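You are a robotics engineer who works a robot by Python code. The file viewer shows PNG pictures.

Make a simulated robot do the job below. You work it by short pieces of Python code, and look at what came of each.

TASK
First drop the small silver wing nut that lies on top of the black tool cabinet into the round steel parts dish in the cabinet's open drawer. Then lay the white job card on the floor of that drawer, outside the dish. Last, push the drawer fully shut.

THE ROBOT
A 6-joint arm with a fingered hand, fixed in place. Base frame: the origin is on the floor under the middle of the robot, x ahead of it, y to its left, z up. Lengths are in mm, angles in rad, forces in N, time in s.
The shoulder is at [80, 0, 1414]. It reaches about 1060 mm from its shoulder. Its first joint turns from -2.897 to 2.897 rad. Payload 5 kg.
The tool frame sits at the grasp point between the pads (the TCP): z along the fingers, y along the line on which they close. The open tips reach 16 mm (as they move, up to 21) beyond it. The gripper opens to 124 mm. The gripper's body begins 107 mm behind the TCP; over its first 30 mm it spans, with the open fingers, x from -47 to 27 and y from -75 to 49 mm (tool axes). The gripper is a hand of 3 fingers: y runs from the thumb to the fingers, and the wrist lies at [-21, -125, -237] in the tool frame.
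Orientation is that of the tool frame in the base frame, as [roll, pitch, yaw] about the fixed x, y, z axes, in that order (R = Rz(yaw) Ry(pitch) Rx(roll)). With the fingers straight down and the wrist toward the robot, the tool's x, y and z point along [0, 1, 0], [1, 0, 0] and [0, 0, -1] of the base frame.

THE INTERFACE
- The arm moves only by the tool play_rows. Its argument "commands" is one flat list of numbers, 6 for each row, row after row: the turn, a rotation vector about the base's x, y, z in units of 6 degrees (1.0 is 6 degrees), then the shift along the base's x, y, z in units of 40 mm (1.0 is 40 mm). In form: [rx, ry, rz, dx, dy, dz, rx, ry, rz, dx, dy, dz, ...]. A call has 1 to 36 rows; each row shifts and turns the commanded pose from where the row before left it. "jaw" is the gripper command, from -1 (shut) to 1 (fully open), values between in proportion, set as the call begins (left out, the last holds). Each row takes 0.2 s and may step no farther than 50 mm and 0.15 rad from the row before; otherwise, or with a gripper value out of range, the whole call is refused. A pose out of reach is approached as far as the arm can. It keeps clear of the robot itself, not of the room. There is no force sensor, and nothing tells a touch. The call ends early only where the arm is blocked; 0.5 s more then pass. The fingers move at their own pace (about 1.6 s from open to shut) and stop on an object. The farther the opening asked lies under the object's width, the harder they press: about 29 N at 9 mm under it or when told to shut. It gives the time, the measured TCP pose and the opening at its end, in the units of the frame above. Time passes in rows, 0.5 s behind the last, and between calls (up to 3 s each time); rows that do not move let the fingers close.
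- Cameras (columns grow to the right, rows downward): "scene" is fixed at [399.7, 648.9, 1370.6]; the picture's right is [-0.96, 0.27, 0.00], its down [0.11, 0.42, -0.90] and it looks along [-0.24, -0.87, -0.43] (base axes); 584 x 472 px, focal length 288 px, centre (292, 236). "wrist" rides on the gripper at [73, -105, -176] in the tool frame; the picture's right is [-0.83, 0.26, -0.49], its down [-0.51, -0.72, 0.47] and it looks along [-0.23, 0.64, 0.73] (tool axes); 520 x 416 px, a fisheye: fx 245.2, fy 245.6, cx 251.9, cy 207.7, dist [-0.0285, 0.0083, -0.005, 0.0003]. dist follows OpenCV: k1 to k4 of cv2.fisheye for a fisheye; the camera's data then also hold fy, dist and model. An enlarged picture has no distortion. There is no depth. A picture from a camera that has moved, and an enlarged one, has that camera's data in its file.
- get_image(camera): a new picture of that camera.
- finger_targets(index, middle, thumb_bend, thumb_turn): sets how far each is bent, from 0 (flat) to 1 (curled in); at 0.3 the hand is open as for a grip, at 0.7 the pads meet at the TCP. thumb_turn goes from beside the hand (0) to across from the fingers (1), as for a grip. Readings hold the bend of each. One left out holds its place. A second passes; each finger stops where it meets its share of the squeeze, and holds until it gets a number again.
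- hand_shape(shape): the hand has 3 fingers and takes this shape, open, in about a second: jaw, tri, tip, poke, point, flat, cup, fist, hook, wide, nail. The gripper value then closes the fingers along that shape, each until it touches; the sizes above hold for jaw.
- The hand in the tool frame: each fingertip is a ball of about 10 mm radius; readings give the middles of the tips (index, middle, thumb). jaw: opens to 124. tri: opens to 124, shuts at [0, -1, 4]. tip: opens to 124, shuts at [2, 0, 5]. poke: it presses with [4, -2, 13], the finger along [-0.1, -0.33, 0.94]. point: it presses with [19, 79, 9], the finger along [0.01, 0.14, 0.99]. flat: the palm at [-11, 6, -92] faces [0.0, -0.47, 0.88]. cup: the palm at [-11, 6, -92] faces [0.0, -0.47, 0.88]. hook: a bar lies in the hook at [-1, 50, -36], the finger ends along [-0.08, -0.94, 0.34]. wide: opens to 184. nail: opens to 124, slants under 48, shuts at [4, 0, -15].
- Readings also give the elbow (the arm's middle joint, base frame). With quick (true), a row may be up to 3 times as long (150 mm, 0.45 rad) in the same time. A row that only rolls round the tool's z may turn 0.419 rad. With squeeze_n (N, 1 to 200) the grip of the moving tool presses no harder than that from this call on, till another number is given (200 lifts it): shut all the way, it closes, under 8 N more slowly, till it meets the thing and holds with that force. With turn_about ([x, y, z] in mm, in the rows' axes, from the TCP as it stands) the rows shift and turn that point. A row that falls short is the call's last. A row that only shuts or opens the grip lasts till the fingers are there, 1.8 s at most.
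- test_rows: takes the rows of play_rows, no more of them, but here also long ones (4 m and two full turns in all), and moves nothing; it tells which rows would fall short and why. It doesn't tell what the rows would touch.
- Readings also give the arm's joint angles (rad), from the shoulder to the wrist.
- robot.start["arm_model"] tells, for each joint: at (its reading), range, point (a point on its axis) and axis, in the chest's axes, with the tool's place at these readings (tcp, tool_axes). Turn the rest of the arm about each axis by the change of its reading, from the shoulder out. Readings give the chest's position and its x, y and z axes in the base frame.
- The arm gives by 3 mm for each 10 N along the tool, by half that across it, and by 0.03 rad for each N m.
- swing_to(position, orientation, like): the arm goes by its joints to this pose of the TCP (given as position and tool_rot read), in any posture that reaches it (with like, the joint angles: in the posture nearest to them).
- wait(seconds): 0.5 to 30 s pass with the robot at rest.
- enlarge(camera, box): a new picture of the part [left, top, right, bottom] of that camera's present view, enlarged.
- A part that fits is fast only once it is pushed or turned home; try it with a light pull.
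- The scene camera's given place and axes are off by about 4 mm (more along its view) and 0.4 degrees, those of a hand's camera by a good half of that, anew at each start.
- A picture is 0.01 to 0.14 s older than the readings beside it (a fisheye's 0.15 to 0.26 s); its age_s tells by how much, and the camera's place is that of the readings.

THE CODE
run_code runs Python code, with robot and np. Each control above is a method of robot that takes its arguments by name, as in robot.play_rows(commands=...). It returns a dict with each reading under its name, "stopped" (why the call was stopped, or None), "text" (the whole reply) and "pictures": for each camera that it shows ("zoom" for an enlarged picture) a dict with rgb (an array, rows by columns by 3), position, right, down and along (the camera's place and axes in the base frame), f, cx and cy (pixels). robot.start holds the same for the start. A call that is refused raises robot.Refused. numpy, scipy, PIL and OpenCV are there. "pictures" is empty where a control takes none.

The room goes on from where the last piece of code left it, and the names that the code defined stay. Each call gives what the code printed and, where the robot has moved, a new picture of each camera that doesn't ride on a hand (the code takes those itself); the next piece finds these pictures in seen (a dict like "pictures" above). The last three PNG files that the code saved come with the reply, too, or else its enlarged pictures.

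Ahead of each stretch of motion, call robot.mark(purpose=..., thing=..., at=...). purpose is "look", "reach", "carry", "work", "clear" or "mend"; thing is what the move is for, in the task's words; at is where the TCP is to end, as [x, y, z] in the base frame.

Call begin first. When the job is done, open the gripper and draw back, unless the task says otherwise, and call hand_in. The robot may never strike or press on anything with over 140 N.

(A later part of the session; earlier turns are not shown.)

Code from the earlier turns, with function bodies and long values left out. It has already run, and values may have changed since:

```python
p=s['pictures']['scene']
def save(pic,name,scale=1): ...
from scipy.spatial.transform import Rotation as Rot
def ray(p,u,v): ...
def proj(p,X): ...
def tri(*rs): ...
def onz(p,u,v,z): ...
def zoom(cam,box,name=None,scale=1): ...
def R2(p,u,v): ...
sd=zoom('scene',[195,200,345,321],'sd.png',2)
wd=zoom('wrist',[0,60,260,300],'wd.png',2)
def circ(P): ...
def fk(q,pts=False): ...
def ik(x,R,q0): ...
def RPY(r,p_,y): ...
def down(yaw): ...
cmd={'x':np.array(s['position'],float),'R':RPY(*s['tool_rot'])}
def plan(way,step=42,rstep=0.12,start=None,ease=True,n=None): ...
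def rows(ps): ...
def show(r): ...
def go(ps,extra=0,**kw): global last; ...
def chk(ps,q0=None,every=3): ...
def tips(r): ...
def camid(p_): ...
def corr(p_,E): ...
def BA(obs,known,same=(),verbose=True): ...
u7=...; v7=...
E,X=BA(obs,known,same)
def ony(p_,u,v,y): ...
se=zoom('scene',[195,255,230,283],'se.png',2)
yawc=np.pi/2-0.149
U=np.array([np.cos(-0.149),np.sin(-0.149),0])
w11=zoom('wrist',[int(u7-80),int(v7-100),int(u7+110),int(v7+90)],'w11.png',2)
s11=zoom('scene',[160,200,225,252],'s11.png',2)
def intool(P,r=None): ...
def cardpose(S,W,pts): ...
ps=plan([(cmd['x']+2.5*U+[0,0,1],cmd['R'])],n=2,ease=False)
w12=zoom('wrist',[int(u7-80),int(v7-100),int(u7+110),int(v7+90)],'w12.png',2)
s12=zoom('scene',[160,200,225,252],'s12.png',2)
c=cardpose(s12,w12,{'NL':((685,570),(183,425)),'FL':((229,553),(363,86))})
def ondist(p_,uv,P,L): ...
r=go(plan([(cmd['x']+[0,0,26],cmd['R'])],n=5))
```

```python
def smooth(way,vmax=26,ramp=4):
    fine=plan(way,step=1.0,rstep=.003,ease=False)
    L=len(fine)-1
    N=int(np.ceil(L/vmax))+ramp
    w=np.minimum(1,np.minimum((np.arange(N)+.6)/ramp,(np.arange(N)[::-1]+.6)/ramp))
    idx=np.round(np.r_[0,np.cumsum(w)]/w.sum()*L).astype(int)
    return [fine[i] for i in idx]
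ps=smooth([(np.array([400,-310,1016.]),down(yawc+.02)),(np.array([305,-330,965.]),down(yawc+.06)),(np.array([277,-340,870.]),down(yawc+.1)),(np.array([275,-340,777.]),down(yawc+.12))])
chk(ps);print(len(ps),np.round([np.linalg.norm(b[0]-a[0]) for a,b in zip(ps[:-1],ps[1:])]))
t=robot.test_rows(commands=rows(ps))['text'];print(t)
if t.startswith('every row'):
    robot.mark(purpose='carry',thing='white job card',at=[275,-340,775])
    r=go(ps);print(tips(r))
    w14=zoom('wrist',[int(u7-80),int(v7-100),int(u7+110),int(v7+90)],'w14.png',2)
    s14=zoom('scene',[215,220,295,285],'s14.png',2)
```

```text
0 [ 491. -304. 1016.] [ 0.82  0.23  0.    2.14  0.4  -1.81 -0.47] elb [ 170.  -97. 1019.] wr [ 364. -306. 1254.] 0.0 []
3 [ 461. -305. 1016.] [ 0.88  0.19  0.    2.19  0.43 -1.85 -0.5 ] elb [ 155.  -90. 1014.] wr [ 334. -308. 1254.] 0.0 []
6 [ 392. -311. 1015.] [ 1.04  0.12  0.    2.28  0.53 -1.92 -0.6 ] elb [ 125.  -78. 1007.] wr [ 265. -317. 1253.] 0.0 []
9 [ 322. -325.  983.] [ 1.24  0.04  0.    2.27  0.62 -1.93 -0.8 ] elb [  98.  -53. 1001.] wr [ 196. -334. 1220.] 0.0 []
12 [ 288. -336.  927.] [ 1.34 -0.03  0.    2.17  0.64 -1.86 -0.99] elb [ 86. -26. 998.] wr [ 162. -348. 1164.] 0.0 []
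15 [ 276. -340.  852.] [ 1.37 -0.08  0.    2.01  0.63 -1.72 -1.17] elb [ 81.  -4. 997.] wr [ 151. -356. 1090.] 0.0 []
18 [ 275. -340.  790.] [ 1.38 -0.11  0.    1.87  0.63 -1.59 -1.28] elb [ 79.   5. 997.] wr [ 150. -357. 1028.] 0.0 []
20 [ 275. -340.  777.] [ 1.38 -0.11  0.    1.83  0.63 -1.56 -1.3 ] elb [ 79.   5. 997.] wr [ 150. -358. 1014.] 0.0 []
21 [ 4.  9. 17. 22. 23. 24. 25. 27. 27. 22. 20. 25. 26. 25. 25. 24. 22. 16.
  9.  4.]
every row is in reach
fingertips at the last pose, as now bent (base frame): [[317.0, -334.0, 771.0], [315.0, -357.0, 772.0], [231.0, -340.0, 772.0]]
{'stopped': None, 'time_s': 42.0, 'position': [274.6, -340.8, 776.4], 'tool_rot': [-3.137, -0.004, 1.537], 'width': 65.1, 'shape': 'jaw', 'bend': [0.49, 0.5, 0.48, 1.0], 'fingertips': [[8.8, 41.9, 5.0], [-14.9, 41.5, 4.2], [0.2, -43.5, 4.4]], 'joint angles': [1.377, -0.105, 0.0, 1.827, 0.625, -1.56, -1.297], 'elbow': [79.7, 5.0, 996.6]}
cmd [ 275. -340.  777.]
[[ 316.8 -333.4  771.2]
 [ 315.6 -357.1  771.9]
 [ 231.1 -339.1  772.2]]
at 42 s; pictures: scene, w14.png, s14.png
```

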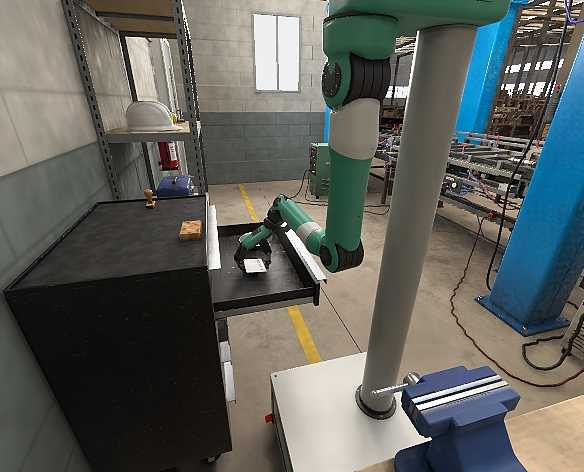

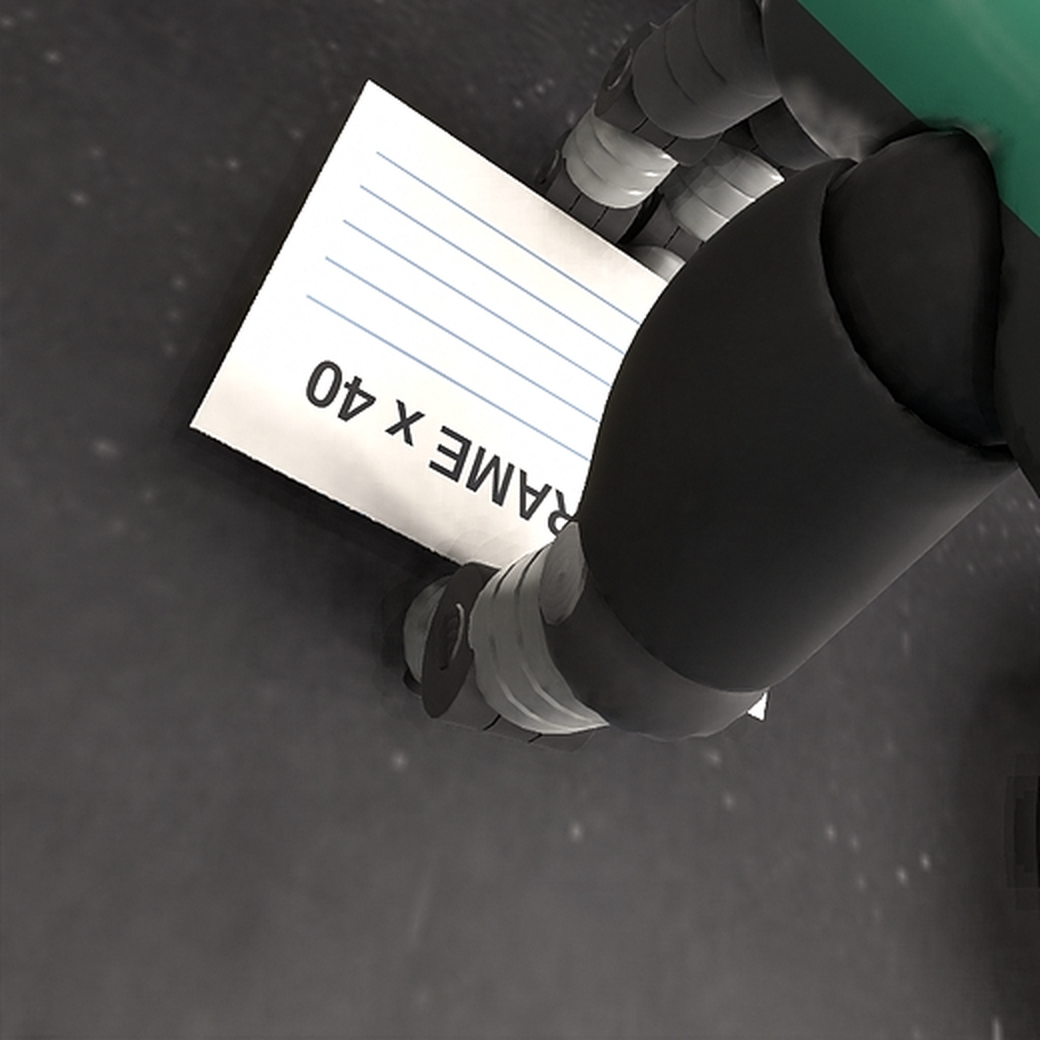

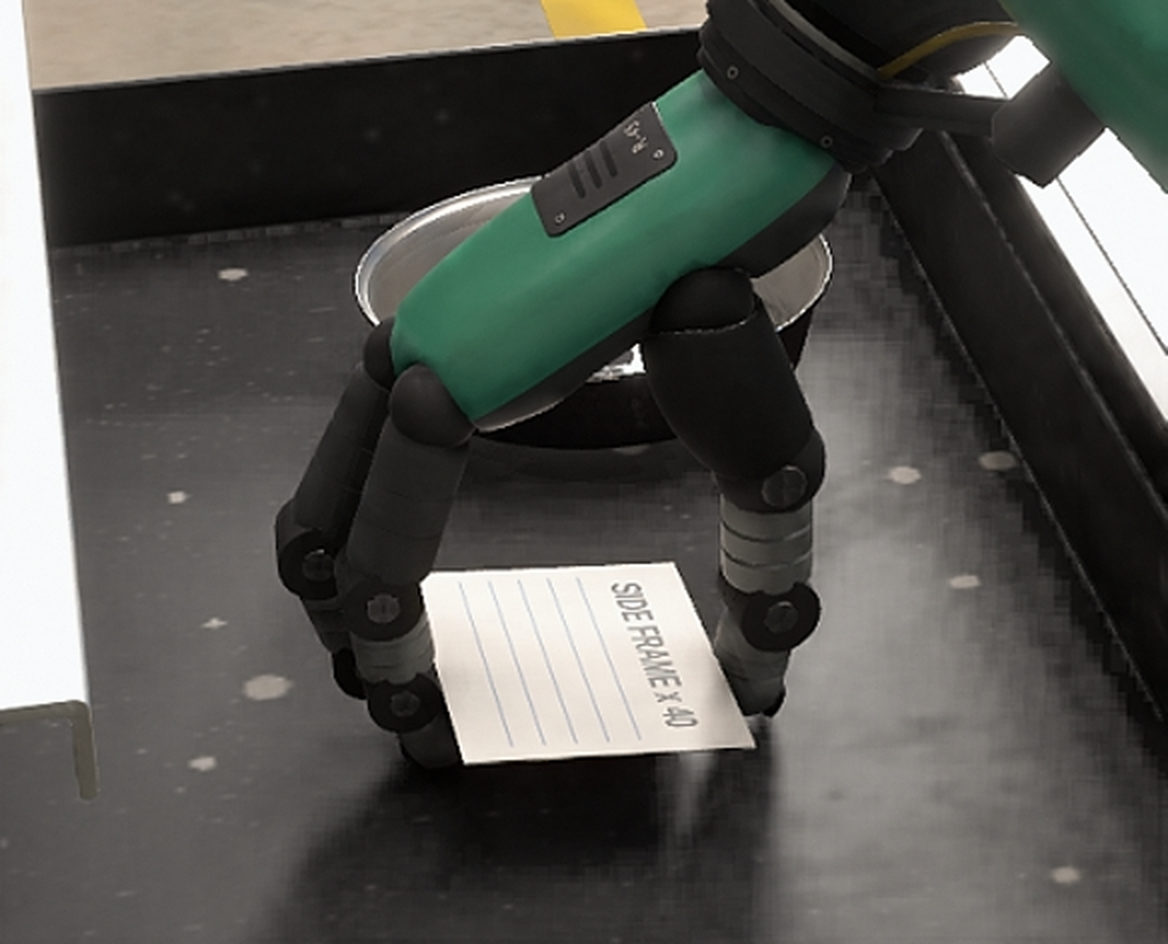

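```python
ps=plan([(cmd['x']+[0,0,-2.2],cmd['R'])],n=1,ease=False)
r=go(ps,extra=2,jaw=-1+2*96/124);print(tips(r))
w15=zoom('wrist',[int(u7-80),int(v7-100),int(u7+110),int(v7+90)],'w15.png',2)
s15=zoom('scene',[215,220,295,285],'s15.png',2)
s15h=zoom('scene',[295,262,340,312],'s15h.png',2)
```

```text
{'stopped': None, 'time_s': 43.1, 'position': [275.1, -341.7, 774.2], 'tool_rot': [-3.139, -0.003, 1.537], 'width': 91.3, 'shape': 'jaw', 'bend': [0.39, 0.42, 0.41, 0.99], 'fingertips': [[9.1, 58.3, 4.9], [-15.2, 52.8, 3.6], [-0.4, -57.8, 4.2]], 'joint angles': [1.379, -0.105, 0.0, 1.824, 0.627, -1.557, -1.3], 'elbow': [79.7, 5.0, 996.6]}
cmd [ 275.  -340.   774.8]
[[ 333.7 -334.6  769.2]
 [ 327.3 -358.7  770.4]
 [ 217.3 -340.1  770.1]]
at 43 s; pictures: scene, w15.png, s15.png, s15h.png
```

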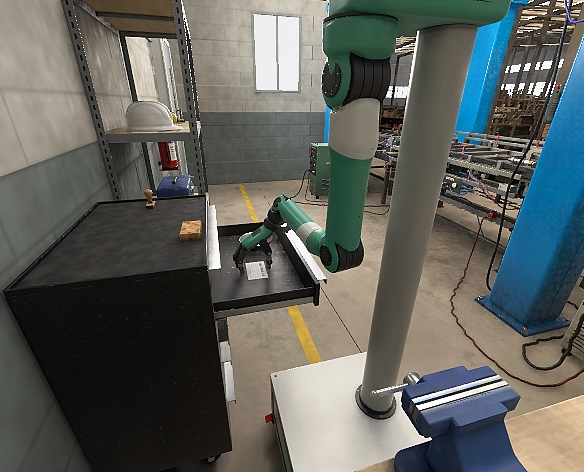

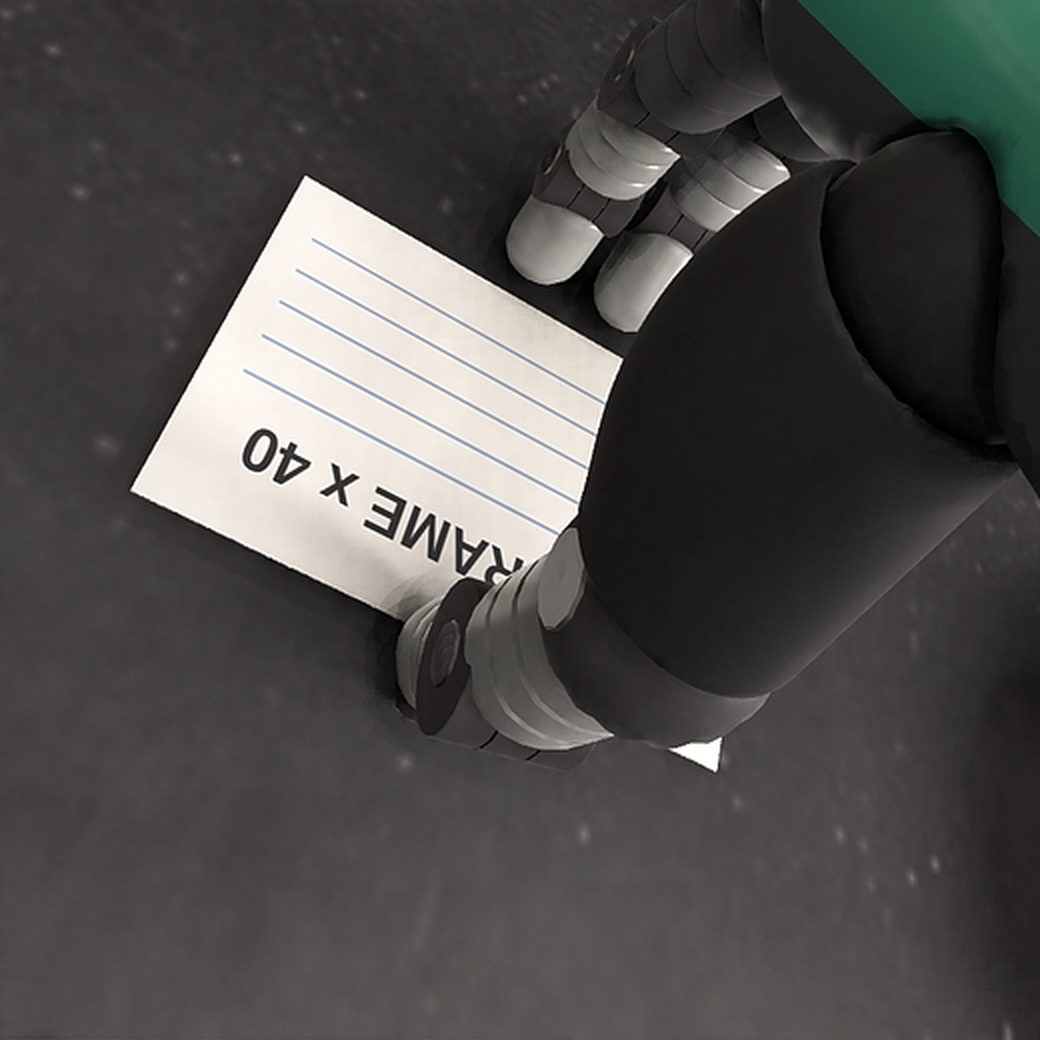

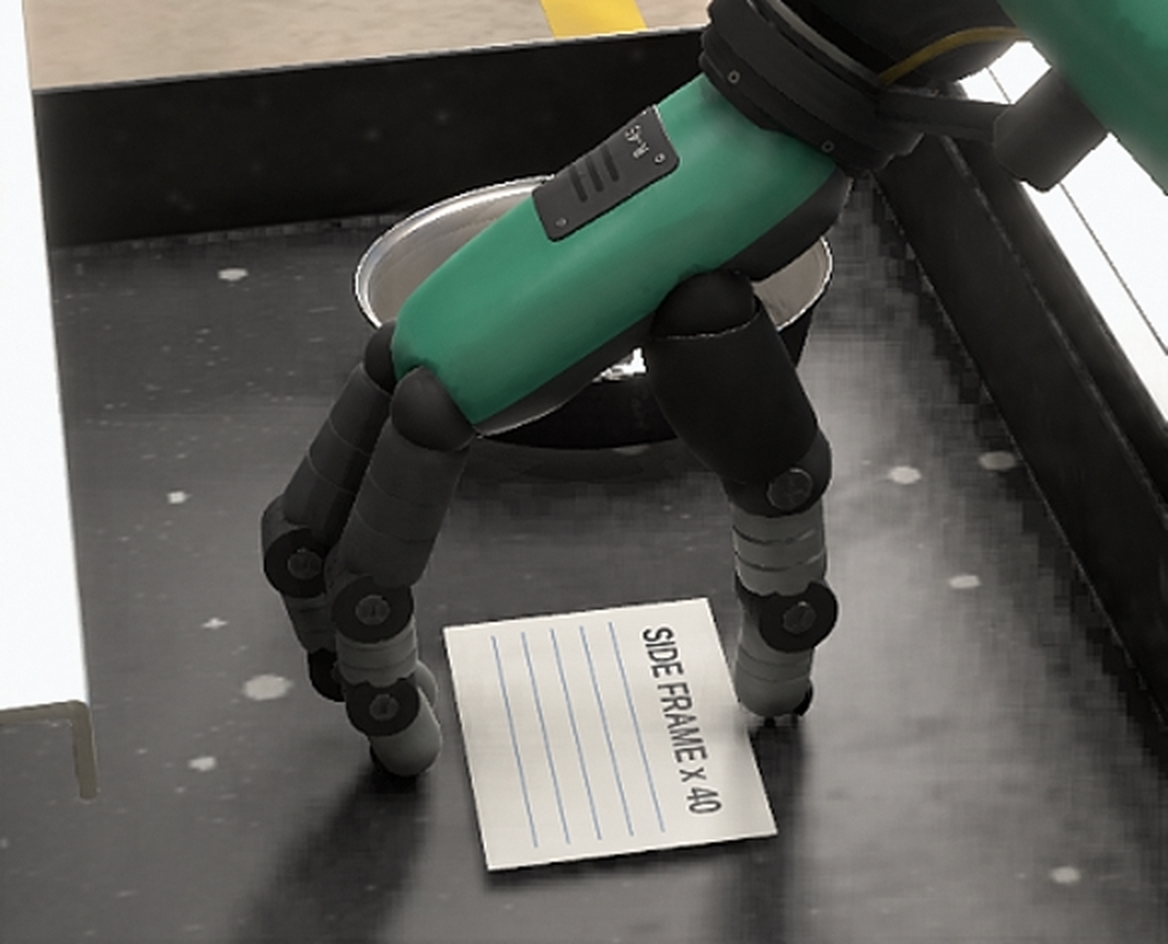

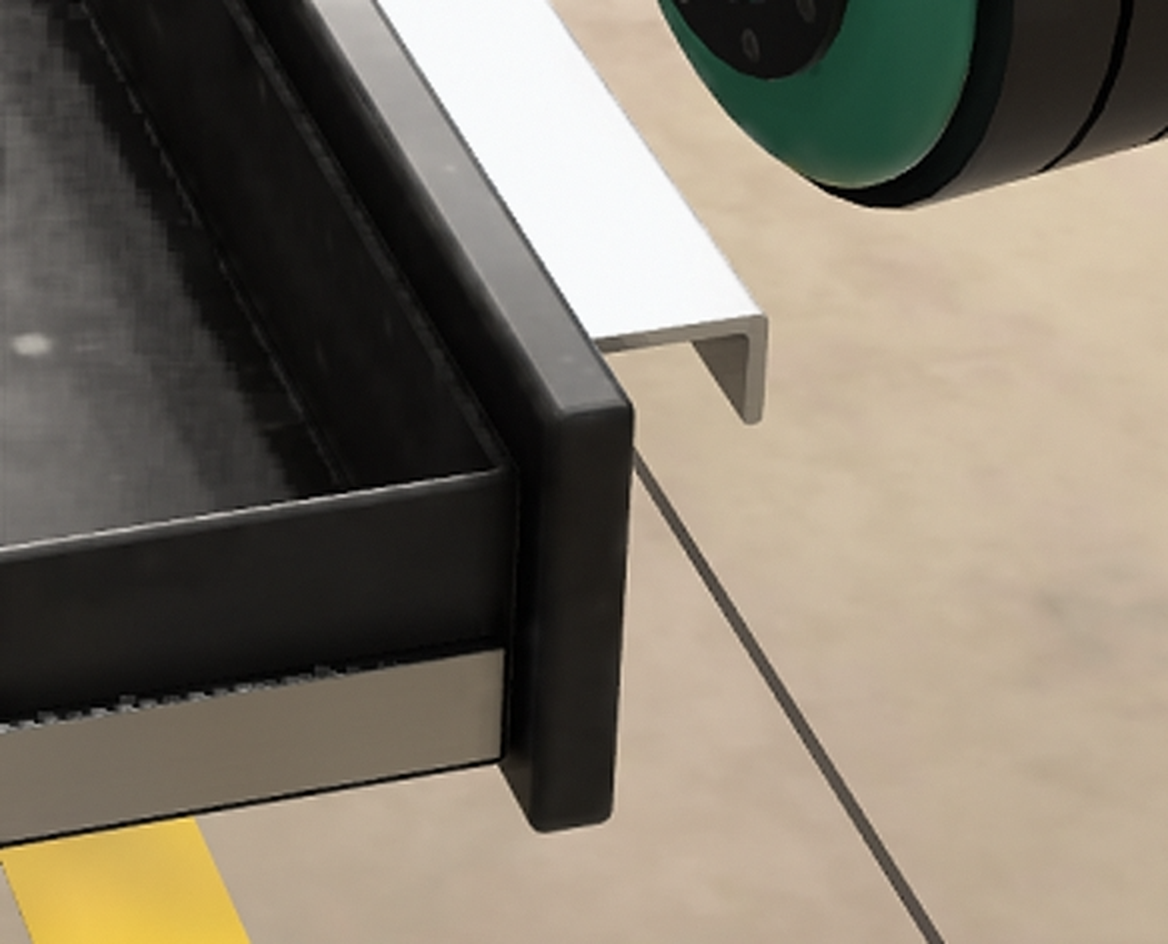

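```python
c=cardpose(s15,w15,{'NL':((776,833),(131,491)),'FL':((488,869),(305,177)),'NR':((707,599),(717,771))})
print('handle L',tri(R2(corr(sd,E),1027,613),R2(corr(wd,E),48,432)))
for y in (-108,-112):
    print(y,'lip top',ony(s15h,768,315,y),'lip bottom',ony(s15h,763,421,y),'top drawer lip',ony(se,853,452,y),ony(se,870,662,y))
def tilt(th,yaw=np.pi/2): return Rot.from_rotvec([0,-th,0]).as_matrix()@down(np.pi/2) if yaw==np.pi/2 else Rot.from_rotvec([0,0,yaw-np.pi/2]).as_matrix()@Rot.from_rotvec([0,-th,0]).as_matrix()@down(np.pi/2)
print(tilt(np.radians(45)).round(2))
for th in (35,45):
  for yy in (-400,):
    print(th,yy)
    chk([(np.array([x,yy,810.]),tilt(np.radians(th))) for x in (20,100,200,300,385)],every=1)
```

```text
NL [ 235.6 -276.1  760.4] [0.6, 0.6] tool [ 64.2 -41.7  14.1]
FL [ 311.2 -278.4  760.5] [0.5, 0.5] tool [64.4 34.  13.8]
NR [ 231.4 -403.1  759.9] [0.1, 0.1] tool [-62.9 -41.6  14.2]
handle L (array([  64.6, -111.3,  831. ]), [1.1, 1.1])
-108 lip top [  65.9 -108.   833. ] lip bottom [  65.5 -108.   810.4] top drawer lip [ 405.2 -108.   926.4] [ 405.8 -108.   903.9]
-112 lip top [  64.1 -112.   830.1] lip bottom [  63.7 -112.   807.4] top drawer lip [ 405.2 -112.   924.1] [ 405.9 -112.   901.4]
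[[ 0.    0.71  0.71]
 [ 1.   -0.   -0.  ]
 [ 0.    0.71 -0.71]]
35 -400
0 [  20. -400.  810.] [ 2.19  0.3   0.    1.12  1.1  -2.09 -1.95] elb [ -12. -130. 1029.] wr [-218. -421.  933.] 0.0 [5]
1 [ 100. -400.  810.] [ 2.05  0.18  0.    1.28  1.17 -1.98 -1.84] elb [  28. -101. 1013.] wr [-138. -421.  933.] 0.0 [5]
2 [ 200. -400.  810.] [ 1.84  0.08  0.    1.4   1.22 -1.8  -1.74] elb [  60.  -72. 1004.] wr [ -38. -421.  933.] 0.0 []
3 [ 300. -400.  810.] [ 1.61  0.04  0.    1.45  1.25 -1.59 -1.66] elb [  77.  -58. 1001.] wr [  62. -421.  933.] 0.0 []
4 [ 385. -400.  810.] [ 1.41  0.06  0.    1.43  1.27 -1.4  -1.6 ] elb [  90.  -62. 1002.] wr [ 147. -421.  933.] 0.0 []
45 -400
0 [  20. -400.  810.] [ 2.21  0.38  0.    0.87  1.19 -2.12 -2.05] elb [ -34. -152. 1043.] wr [-236. -421.  890.] 0.0 [5]
1 [ 100. -400.  810.] [ 2.08  0.24  0.    1.08  1.28 -2.02 -1.93] elb [  13. -119. 1020.] wr [-156. -421.  890.] 0.0 [5]
2 [ 200. -400.  810.] [ 1.88  0.13  0.    1.23  1.36 -1.84 -1.84] elb [  52.  -88. 1008.] wr [ -56. -421.  890.] 0.0 []
3 [ 300. -400.  810.] [ 1.66  0.08  0.    1.29  1.42 -1.63 -1.79] elb [  74.  -70. 1003.] wr [  44. -421.  890.] 0.0 []
4 [ 385. -400.  810.] [ 1.46  0.08  0.    1.29  1.46 -1.43 -1.76] elb [  88.  -72. 1004.] wr [ 129. -421.  890.] 0.0 []
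at 43 s; pictures: none, as the robot has not moved
```

```python
def pushR(th,yaw=0,roll=0):
    return Rot.from_rotvec([np.radians(roll),0,0]).as_matrix()@Rot.from_rotvec([0,0,np.radians(yaw)]).as_matrix()@Rot.from_rotvec([0,-np.radians(th),0]).as_matrix()@down(np.pi/2)
for th,yaw,roll in [(40,0,-15),(40,0,-25),(40,0,15),(40,-15,0),(40,-25,0),(30,-10,-15),(45,-10,-20)]:
    print(th,yaw,roll)
    chk([(np.array([20,-400,870.]),pushR(th,yaw,roll))]+[(np.array([x,-400,810.]),pushR(th,yaw,roll)) for x in (20,200,385)],every=1)
```

```text
40 0 -15
0 [  20. -400.  870.] [ 2.23  0.23  0.    1.32  1.3  -2.15 -2.01] elb [  -2. -105. 1019.] wr [-228. -394.  974.] 0.0 [5]
1 [  20. -400.  810.] [ 2.23  0.27  0.    1.11  1.19 -2.1  -2.21] elb [ -11. -116. 1024.] wr [-228. -394.  914.] 0.0 [5]
2 [ 200. -400.  810.] [ 1.89  0.04  0.    1.4   1.31 -1.79 -2.03] elb [  63.  -52. 1001.] wr [ -48. -394.  914.] 0.0 []
3 [ 385. -400.  810.] [ 1.43 -0.    0.    1.45  1.37 -1.35 -1.92] elb [ 85. -38. 999.] wr [ 137. -394.  914.] 0.0 []
40 0 -25
0 [  20. -400.  870.] [ 2.26  0.19  0.    1.37  1.32 -2.14 -2.16] elb [   5.  -92. 1015.] wr [-228. -376.  971.] 0.0 [5]
1 [  20. -400.  810.] [ 2.26  0.23  0.    1.15  1.22 -2.09 -2.36] elb [  -4. -102. 1019.] wr [-228. -376.  911.] 0.0 [5]
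2 [ 200. -400.  810.] [ 1.9  -0.    0.    1.44  1.33 -1.77 -2.2 ] elb [ 68. -36. 999.] wr [ -48. -376.  911.] 0.0 []
3 [ 385. -400.  810.] [ 1.42 -0.04  0.    1.49  1.39 -1.3  -2.1 ] elb [ 83. -21. 998.] wr [ 137. -376.  911.] 0.0 []
40 0 15
0 [  20. -400.  870.] [ 2.17  0.35  0.    1.12  1.23 -2.19 -1.59] elb [ -23. -149. 1039.] wr [-228. -447.  963.] 0.0 [5]
1 [  20. -400.  810.] [ 2.17  0.42  0.    0.85  1.1  -2.1  -1.81] elb [ -36. -168. 1051.] wr [-228. -447.  903.] 0.0 [5]
2 [ 200. -400.  810.] [ 1.85  0.18  0.    1.2   1.28 -1.85 -1.58] elb [  49. -107. 1013.] wr [ -48. -447.  903.] 0.0 []
3 [ 385. -400.  810.] [ 1.44  0.14  0.    1.25  1.37 -1.47 -1.47] elb [  92.  -95. 1009.] wr [ 137. -447.  903.] 0.0 []
40 -15 0
0 [  20. -400.  870.] [ 2.28  0.15  0.    1.42  1.32 -2.01 -1.67] elb [  14.  -77. 1010.] wr [-225. -356.  972.] 0.0 [5]
1 [  20. -400.  810.] [ 2.28  0.18  0.    1.22  1.25 -1.96 -1.86] elb [   6.  -86. 1013.] wr [-225. -356.  912.] 0.0 []
2 [ 200. -400.  810.] [ 1.91 -0.05  0.    1.5   1.34 -1.62 -1.71] elb [ 74. -17. 998.] wr [ -45. -356.  912.] 0.0 []
3 [ 385. -400.  810.] [ 1.41 -0.09  0.    1.54  1.38 -1.13 -1.6 ] elb [ 80.  -1. 997.] wr [ 140. -356.  912.] 0.0 []
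40 -25 0
0 [  20. -400.  870.] [ 2.32  0.05  0.    1.54  1.34 -1.88 -1.62] elb [  38.  -45. 1002.] wr [-214. -314.  972.] 0.0 []
1 [  20. -400.  810.] [ 2.32  0.08  0.    1.35  1.29 -1.84 -1.79] elb [  31.  -52. 1004.] wr [-214. -314.  912.] 0.0 []
2 [ 200. -400.  810.] [ 1.92 -0.16  0.    1.6   1.36 -1.46 -1.68] elb [ 89.  24. 998.] wr [ -34. -314.  912.] 0.0 []
3 [ 385. -400.  810.] [ 1.35 -0.18  0.    1.62  1.38 -0.9  -1.56] elb [ 72.  36. 999.] wr [ 151. -314.  912.] 0.0 []
30 -10 -15
0 [  20. -400.  870.] [ 2.26  0.1   0.    1.58  1.24 -2.   -1.89] elb [  30.  -61. 1005.] wr [-207. -345. 1004.] 0.0 [5]
1 [  20. -400.  810.] [ 2.26  0.11  0.    1.4   1.18 -1.94 -2.06] elb [  26.  -65. 1006.] wr [-207. -345.  944.] 0.0 []
2 [ 200. -400.  810.] [ 1.87 -0.11  0.    1.64  1.23 -1.58 -1.89] elb [ 81.   5. 997.] wr [ -27. -345.  944.] 0.0 []
3 [ 385. -400.  810.] [ 1.35 -0.12  0.    1.66  1.2  -1.09 -1.71] elb [ 77.  12. 998.] wr [ 158. -345.  944.] 0.0 []
45 -10 -20
0 [  20. -400.  870.] [ 2.3   0.17  0.    1.3   1.43 -2.08 -2.07] elb [   7.  -81. 1012.] wr [-236. -351.  937.] 0.0 [5]
1 [  20. -400.  810.] [ 2.3   0.22  0.    1.06  1.33 -2.05 -2.28] elb [  -7.  -97. 1018.] wr [-236. -351.  877.] 0.0 [5]
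2 [ 200. -400.  810.] [ 1.94 -0.03  0.    1.37  1.46 -1.71 -2.16] elb [ 70. -25. 998.] wr [ -56. -351.  877.] 0.0 []
3 [ 385. -400.  810.] [ 1.43 -0.08  0.    1.43  1.58 -1.21 -2.13] elb [ 81.  -4. 997.] wr [ 129. -351.  877.] 0.0 []
at 43 s; pictures: none, as the robot has not moved
```

```python
RP=pushR(40,-22)
psA=plan([(np.array([274,-342,835.]),down(yawc+.1))],n=4)
psB=plan([(np.array([215,-362,888.]),pushR(8,-10)),(np.array([85,-392,890.]),pushR(28,-20)),(np.array([22,-400,858.]),pushR(38,-22)),(np.array([16,-400,810.5]),RP)],start=psA[-1],step=36,rstep=.11)
psC=plan([(np.array([380,-400,810.5]),RP)],start=psB[-1],step=45)
al=psA+psB[1:]+psC[1:]
chk(al,every=1)
print(robot.test_rows(commands=rows(al))['text'])
```

```text
0 [ 275. -340.  775.] [ 1.38 -0.11  0.    1.83  0.63 -1.56 -1.31] elb [ 79.   5. 997.] wr [ 150. -358. 1012.] 0.0 []
1 [ 275. -340.  784.] [ 1.38 -0.11  0.    1.85  0.63 -1.58 -1.29] elb [ 79.   5. 997.] wr [ 149. -358. 1022.] 0.0 []
2 [ 274. -341.  805.] [ 1.38 -0.1   0.    1.9   0.63 -1.62 -1.25] elb [ 79.   3. 997.] wr [ 149. -357. 1042.] 0.0 []
3 [ 274. -342.  825.] [ 1.38 -0.1   0.    1.95  0.63 -1.66 -1.21] elb [ 80.   0. 997.] wr [ 149. -357. 1063.] 0.0 []
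4 [ 274. -342.  835.] [ 1.38 -0.09  0.    1.97  0.63 -1.68 -1.2 ] elb [ 80.  -1. 997.] wr [ 148. -357. 1072.] 0.0 []
5 [ 267. -345.  845.] [ 1.42 -0.09  0.    2.    0.65 -1.7  -1.19] elb [ 80.  -1. 997.] wr [ 136. -357. 1080.] 0.0 []
6 [ 250. -351.  867.] [ 1.49 -0.09  0.    2.04  0.7  -1.74 -1.19] elb [ 80.  -2. 997.] wr [ 109. -357. 1096.] 0.0 []
7 [ 225. -359.  886.] [ 1.59 -0.09  0.    2.07  0.77 -1.77 -1.19] elb [ 80.  -3. 997.] wr [  72. -356. 1107.] 0.0 []
8 [ 198. -367.  889.] [ 1.71 -0.09  0.    2.05  0.86 -1.78 -1.25] elb [ 80.  -1. 997.] wr [  29. -354. 1098.] 0.0 []
9 [ 166. -375.  889.] [ 1.84 -0.09  0.    2.    0.96 -1.79 -1.32] elb [ 79.  -3. 997.] wr [ -18. -350. 1084.] 0.0 []
10 [ 133. -383.  890.] [ 1.97 -0.07  0.    1.94  1.05 -1.82 -1.38] elb [ 75. -11. 998.] wr [ -66. -345. 1068.] 0.0 []
11 [ 100. -390.  890.] [ 2.08 -0.04  0.    1.86  1.14 -1.84 -1.43] elb [ 69. -20. 998.] wr [-111. -340. 1050.] 0.0 []
12 [  67. -395.  887.] [ 2.18  0.    0.    1.76  1.21 -1.87 -1.49] elb [ 57. -32. 999.] wr [-154. -335. 1029.] 0.0 []
13 [  33. -399.  871.] [ 2.27  0.05  0.    1.6   1.27 -1.9  -1.59] elb [  40.  -47. 1002.] wr [-197. -332.  994.] 0.0 []
14 [  20. -400.  849.] [ 2.31  0.08  0.    1.47  1.3  -1.9  -1.68] elb [  30.  -55. 1004.] wr [-216. -328.  957.] 0.0 []
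15 [  16. -400.  824.] [ 2.31  0.1   0.    1.36  1.28 -1.89 -1.77] elb [  24.  -61. 1006.] wr [-221. -327.  928.] 0.0 []
16 [  16. -400.  810.] [ 2.32  0.12  0.    1.3   1.28 -1.88 -1.81] elb [  21.  -64. 1007.] wr [-222. -327.  912.] 0.0 []
17 [  30. -400.  810.] [ 2.29  0.09  0.    1.33  1.29 -1.86 -1.8 ] elb [  29.  -58. 1005.] wr [-208. -327.  912.] 0.0 []
18 [  60. -400.  810.] [ 2.24  0.04  0.    1.39  1.3  -1.81 -1.77] elb [  44.  -45. 1001.] wr [-179. -327.  912.] 0.0 []
19 [  99. -400.  810.] [ 2.16 -0.01  0.    1.46  1.32 -1.74 -1.75] elb [ 61. -28. 999.] wr [-139. -327.  912.] 0.0 []
20 [ 139. -400.  810.] [ 2.07 -0.06  0.    1.51  1.33 -1.66 -1.72] elb [ 74. -11. 998.] wr [ -99. -327.  912.] 0.0 []
21 [ 178. -400.  810.] [ 1.98 -0.11  0.    1.55  1.34 -1.56 -1.7 ] elb [ 82.   4. 997.] wr [ -60. -327.  912.] 0.0 []
22 [ 218. -400.  810.] [ 1.87 -0.14  0.    1.58  1.36 -1.46 -1.67] elb [ 85.  17. 998.] wr [ -20. -327.  912.] 0.0 []
23 [ 257. -400.  810.] [ 1.75 -0.16  0.    1.6   1.37 -1.35 -1.65] elb [ 85.  27. 998.] wr [  19. -327.  912.] 0.0 []
24 [ 297. -400.  810.] [ 1.64 -0.17  0.    1.61  1.37 -1.23 -1.63] elb [ 82.  32. 999.] wr [  59. -327.  912.] 0.0 []
25 [ 336. -400.  810.] [ 1.52 -0.17  0.    1.62  1.38 -1.11 -1.6 ] elb [ 78.  33. 999.] wr [  98. -327.  912.] 0.0 []
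26 [ 366. -400.  810.] [ 1.43 -0.17  0.    1.61  1.38 -1.03 -1.58] elb [ 76.  29. 998.] wr [ 128. -327.  912.] 0.0 []
27 [ 380. -400.  810.] [ 1.38 -0.16  0.    1.6   1.38 -0.99 -1.57] elb [ 75.  27. 998.] wr [ 142. -327.  912.] 0.0 []
every row is in reach
fingertips at the last pose, as now bent (base frame): [[427.0, -410.0, 843.0], [414.0, -431.0, 840.0], [341.0, -385.0, 769.0]]
at 43 s; pictures: scene
```

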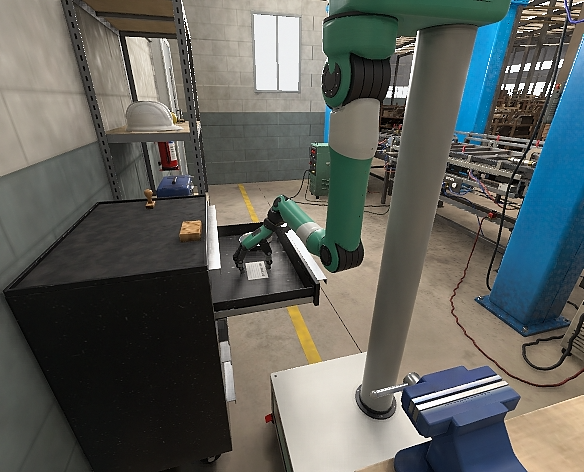

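```python
robot.mark(purpose='clear',thing='white job card',at=[274,-342,835])
r=go(psA)
robot.mark(purpose='reach',thing='drawer',at=[16,-400,810])
r=go(psB,jaw=-1,squeeze_n=200);print(tips(r))
w16=robot.get_image(camera='wrist')['pictures']['wrist'];save(w16,'w16.png',2)
s16=zoom('scene',[215,205,345,310],'s16.png',2)
uu,vv=proj(p,[40,-400,820])
s16b=zoom('scene',[int(uu-30),int(vv-24),int(uu+30),int(vv+24)],'s16b.png',2)
```

```text
{'stopped': None, 'time_s': 44.3, 'position': [272.2, -343.0, 834.7], 'tool_rot': [-3.139, 0.004, 1.523], 'width': 97.3, 'shape': 'jaw', 'bend': [0.39, 0.39, 0.38, 0.99], 'fingertips': [[9.1, 58.3, 4.9], [-14.6, 57.7, 5.3], [0.7, -58.6, 4.2]], 'joint angles': [1.386, -0.094, 0.0, 1.977, 0.628, -1.681, -1.201], 'elbow': [79.5, -0.6, 997.4]}
cmd [ 274. -342.  835.]
{'stopped': None, 'time_s': 47.2, 'position': [15.5, -400.8, 809.2], 'tool_rot': [2.44, -0.003, 1.188], 'width': 14.1, 'shape': 'jaw', 'bend': [0.67, 0.66, 0.64, 1.0], 'fingertips': [[8.3, 12.9, 5.1], [-15.4, 15.1, 5.3], [-0.8, -21.8, 4.0]], 'joint angles': [2.318, 0.12, 0.0, 1.299, 1.281, -1.885, -1.808], 'elbow': [21.9, -64.7, 1005.1]}
cmd [  16.  -400.   810.5]
[[  30.8 -398.   813.7]
 [  23.6 -420.7  814.9]
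 [   2.2 -396.2  792.1]]
at 47 s; pictures: scene, w16.png, s16.png, s16b.png
```

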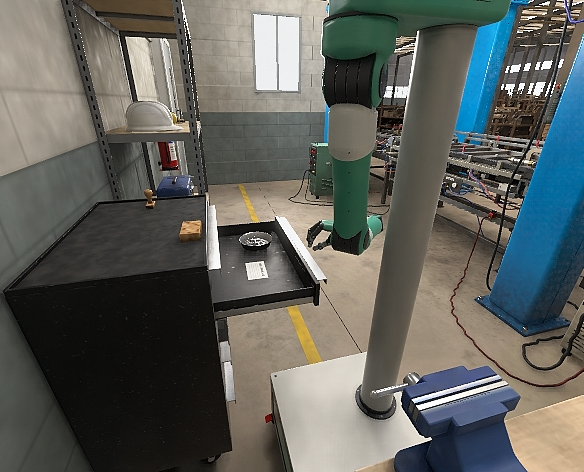

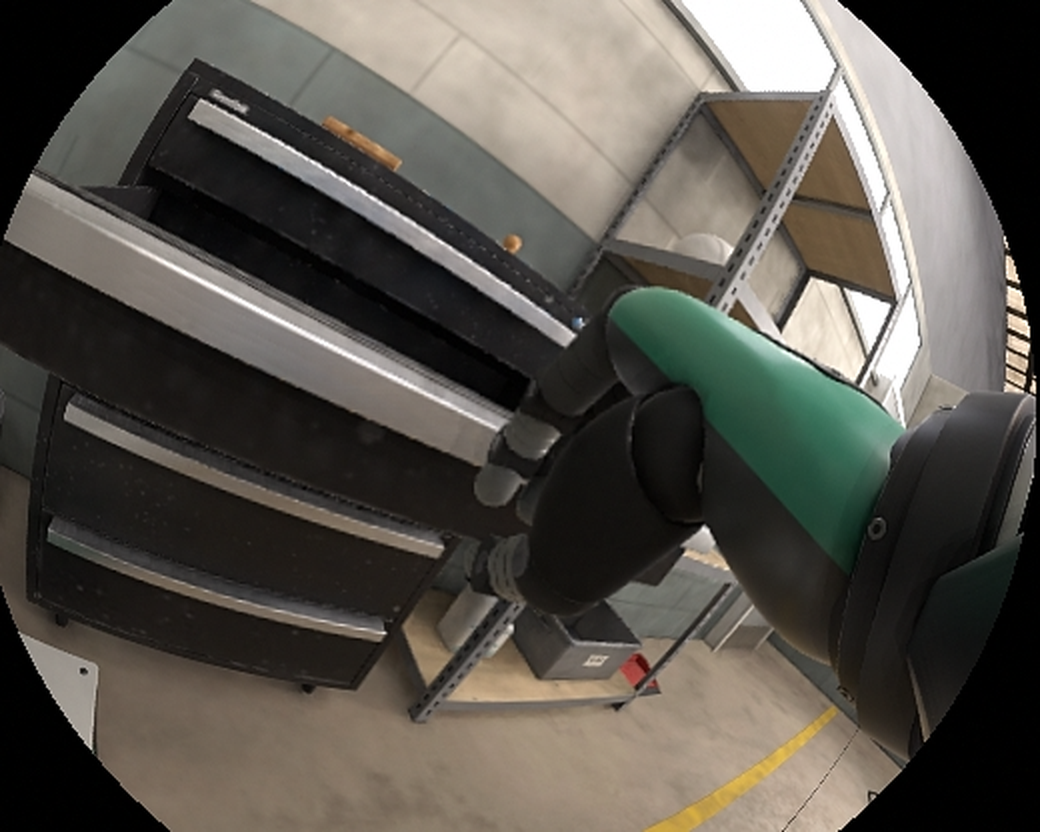

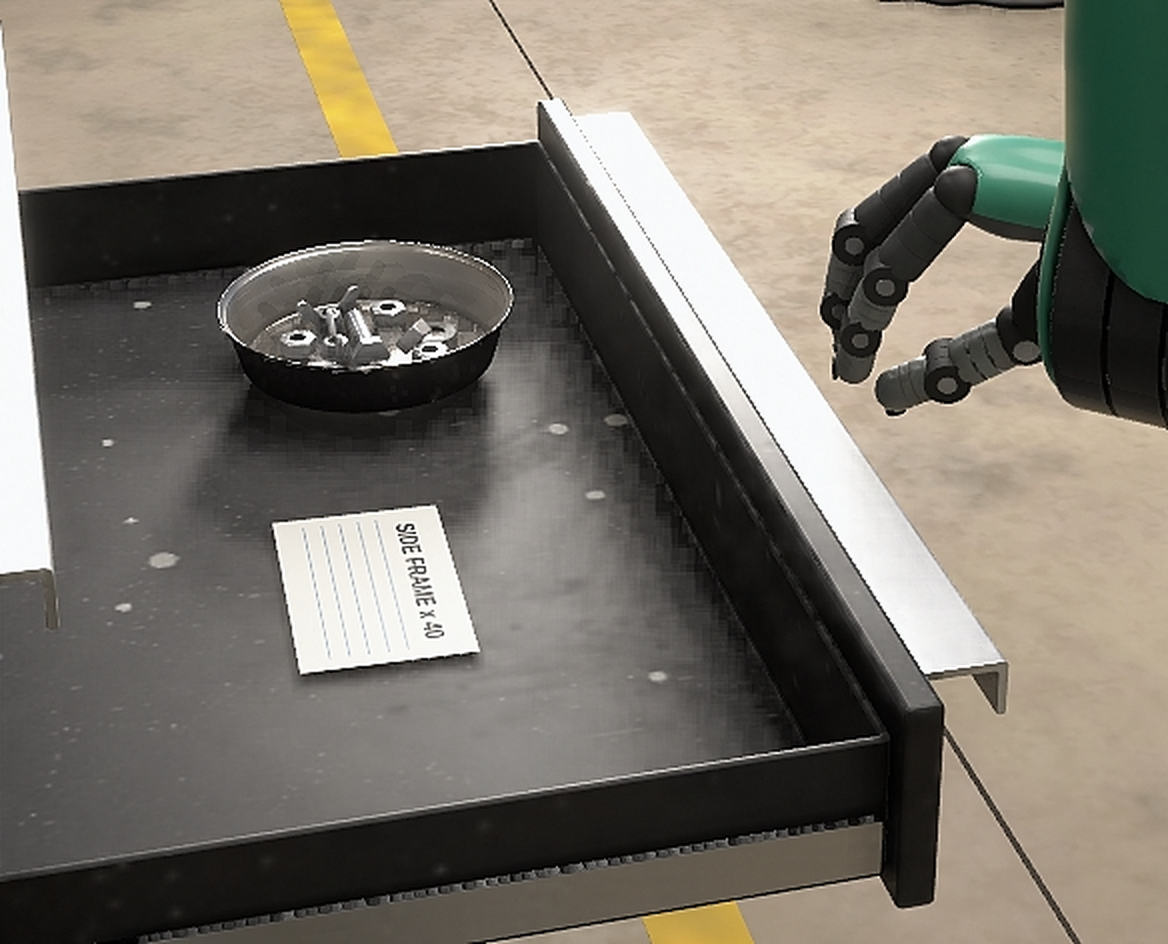

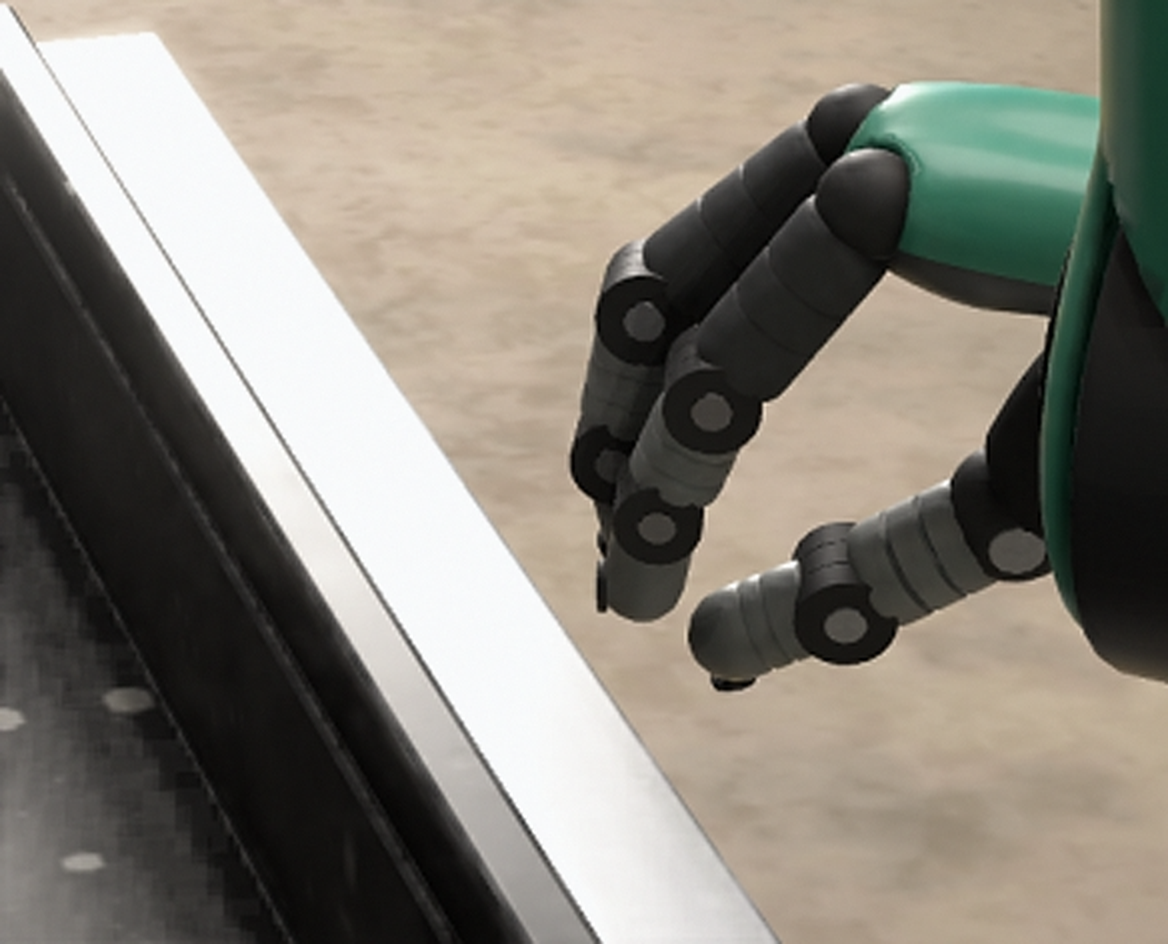

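```python
def onx(p_,u_,v_,x):
    o,d=R2(corr(p_,E),u_,v_);return (o+d*(x-o[0])/d[0]).round(1)
a,b=onx(w16,478,466,65),onx(w16,480,422,65);print('lip',a,b)
if 803<a[2]<813:
    steps=[6,8,8,8,10,14,18,22,24,24,24,24,24,24,24,24,22,18,14,10,7,5,3,2]
    xs=cmd['x'][0]+np.cumsum(steps);print(xs[-1])
    ps=[(cmd['x'].copy(),RP)]+[(np.array([x,-400,min(813,811.5+i)]),RP) for i,x in enumerate(xs)]
    robot.mark(purpose='work',thing='drawer',at=[383,-400,812])
    r=go(ps);print(tips(r))
    w17=robot.get_image(camera='wrist')['pictures']['wrist'];save(w17,'w17.png',2)
    s17=zoom('scene',[185,195,305,292],'s17.png',2)
    s17b=zoom('scene',[190,255,260,345],'s17b.png',2)
```

```text
lip [  65.  -408.6  811.2] [  65.  -394.5  833.2]
383.0
{'stopped': None, 'time_s': 52.8, 'position': [384.6, -402.6, 812.0], 'tool_rot': [2.443, -0.004, 1.186], 'width': 0.1, 'shape': 'jaw', 'bend': [0.71, 0.71, 0.74, 1.0], 'fingertips': [[9.1, 1.6, 3.7], [-16.6, 5.9, 4.3], [-4.3, -0.3, -0.6]], 'joint angles': [1.375, -0.157, 0.0, 1.604, 1.379, -0.981, -1.564], 'elbow': [73.6, 25.8, 998.5]}
cmd [ 383. -400.  813.]
[[ 391.4 -395.5  810.2]
 [ 385.1 -420.7  812.4]
 [ 382.4 -406.4  812.2]]
at 53 s; pictures: scene, w17.png, s17.png, s17b.png
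```

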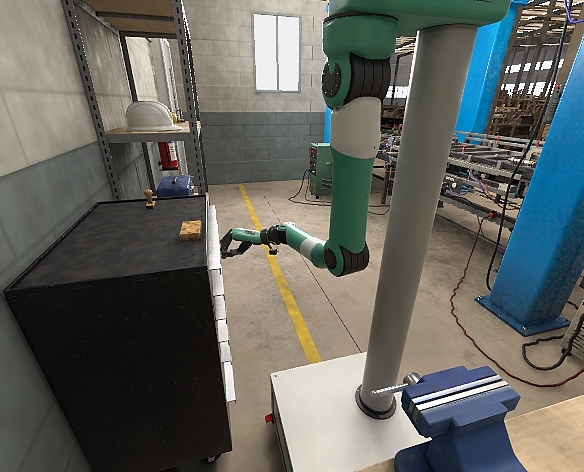

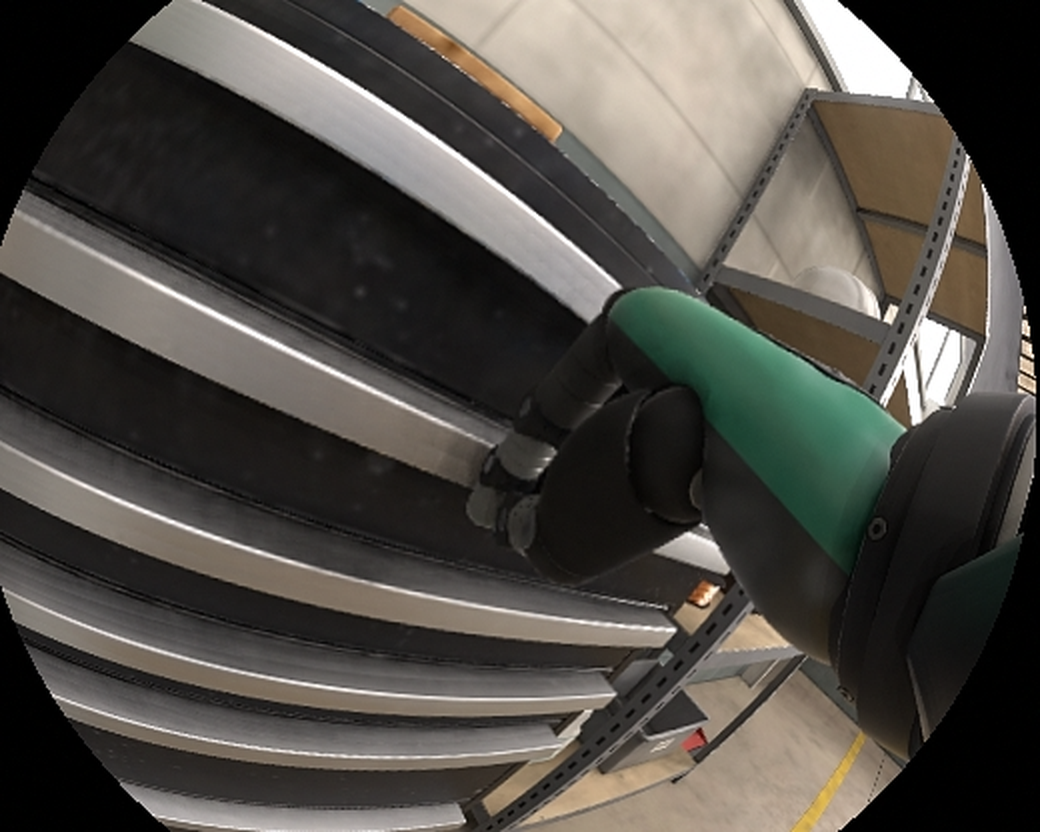

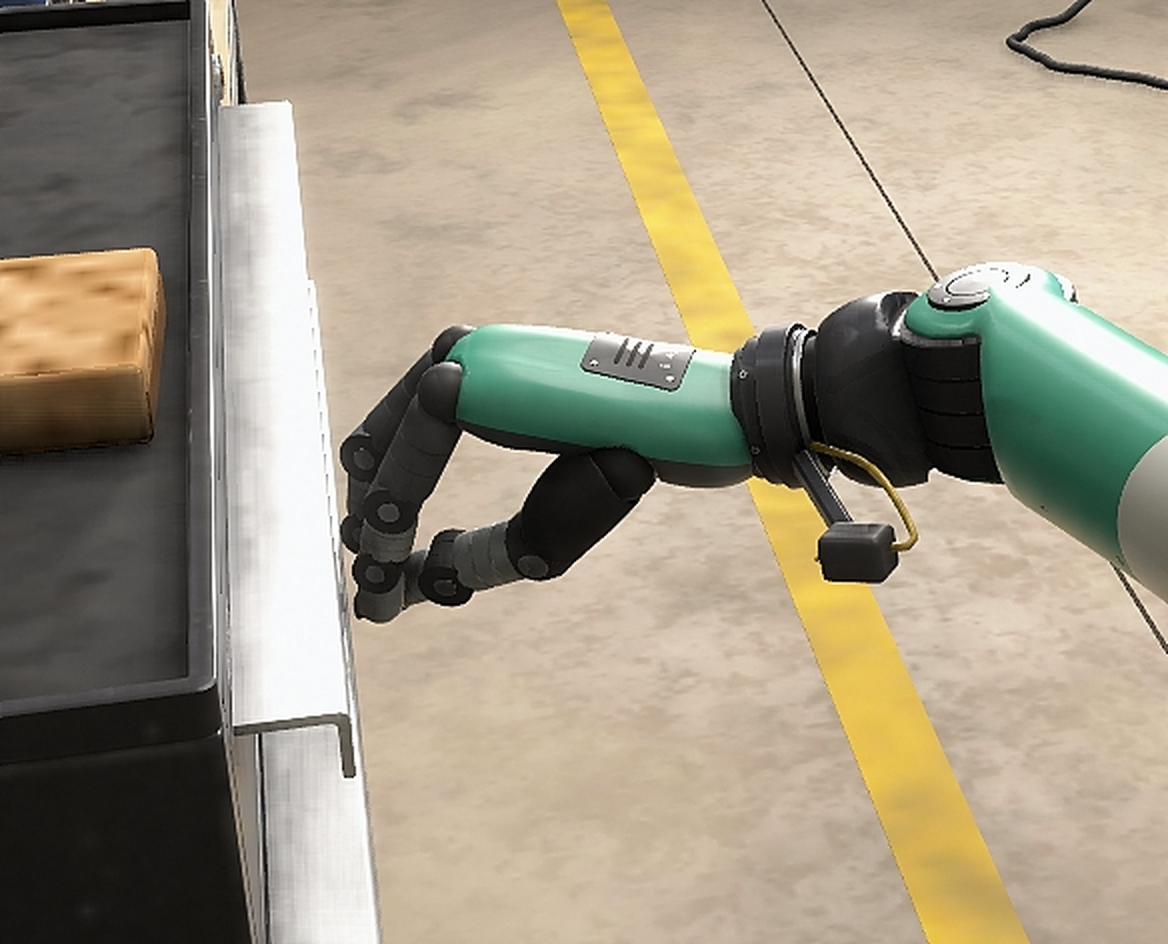

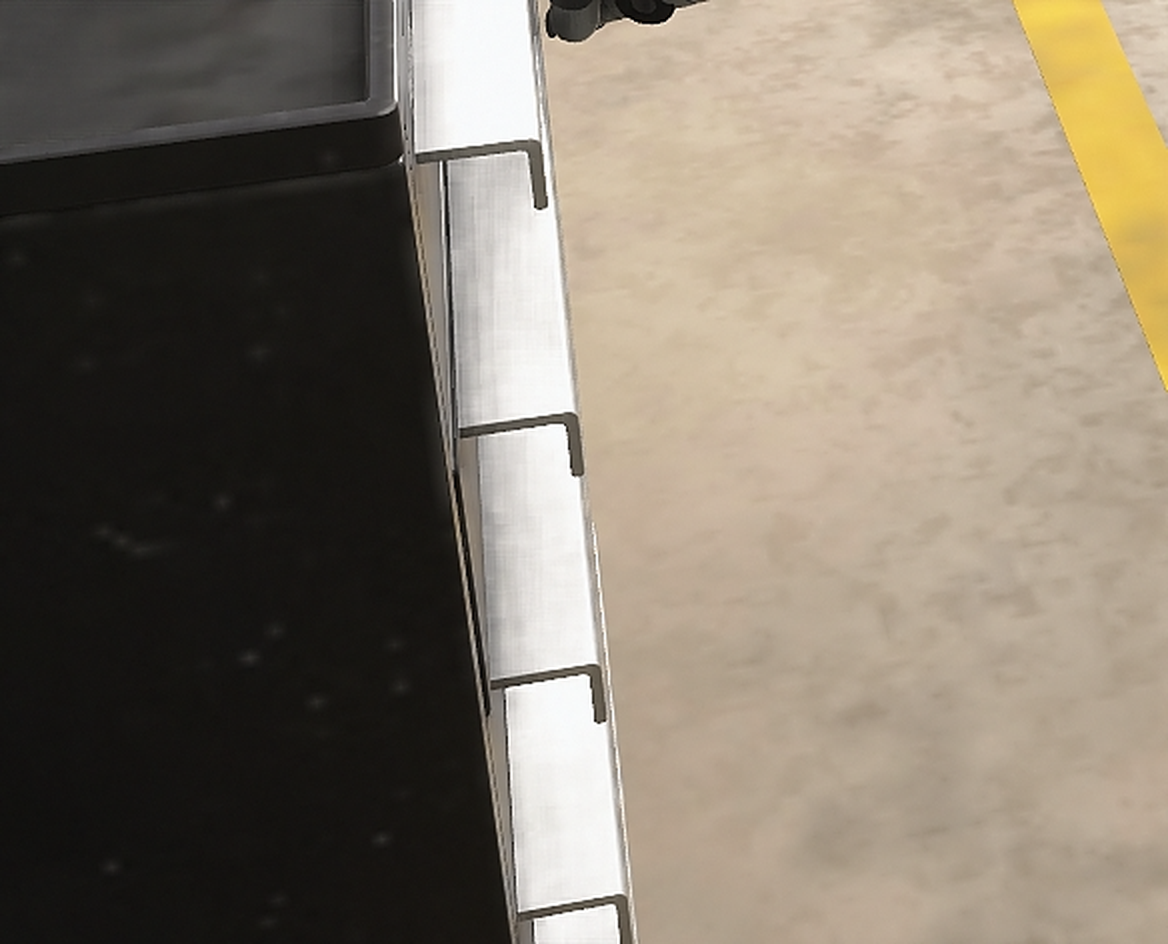

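```python
s17c=zoom('scene',[208,262,242,330],'s17c.png',2)
for a in [(541,150),(578,420),(601,672),(627,902)]: print(ony(s17b,*a,-110))
```

```text
[ 405.5 -110.   922.2]
[ 403.8 -110.   829.4]
[ 405.5 -110.   735.5]
[ 405.7 -110.   641.7]
at 53 s; pictures: s17c.png
```

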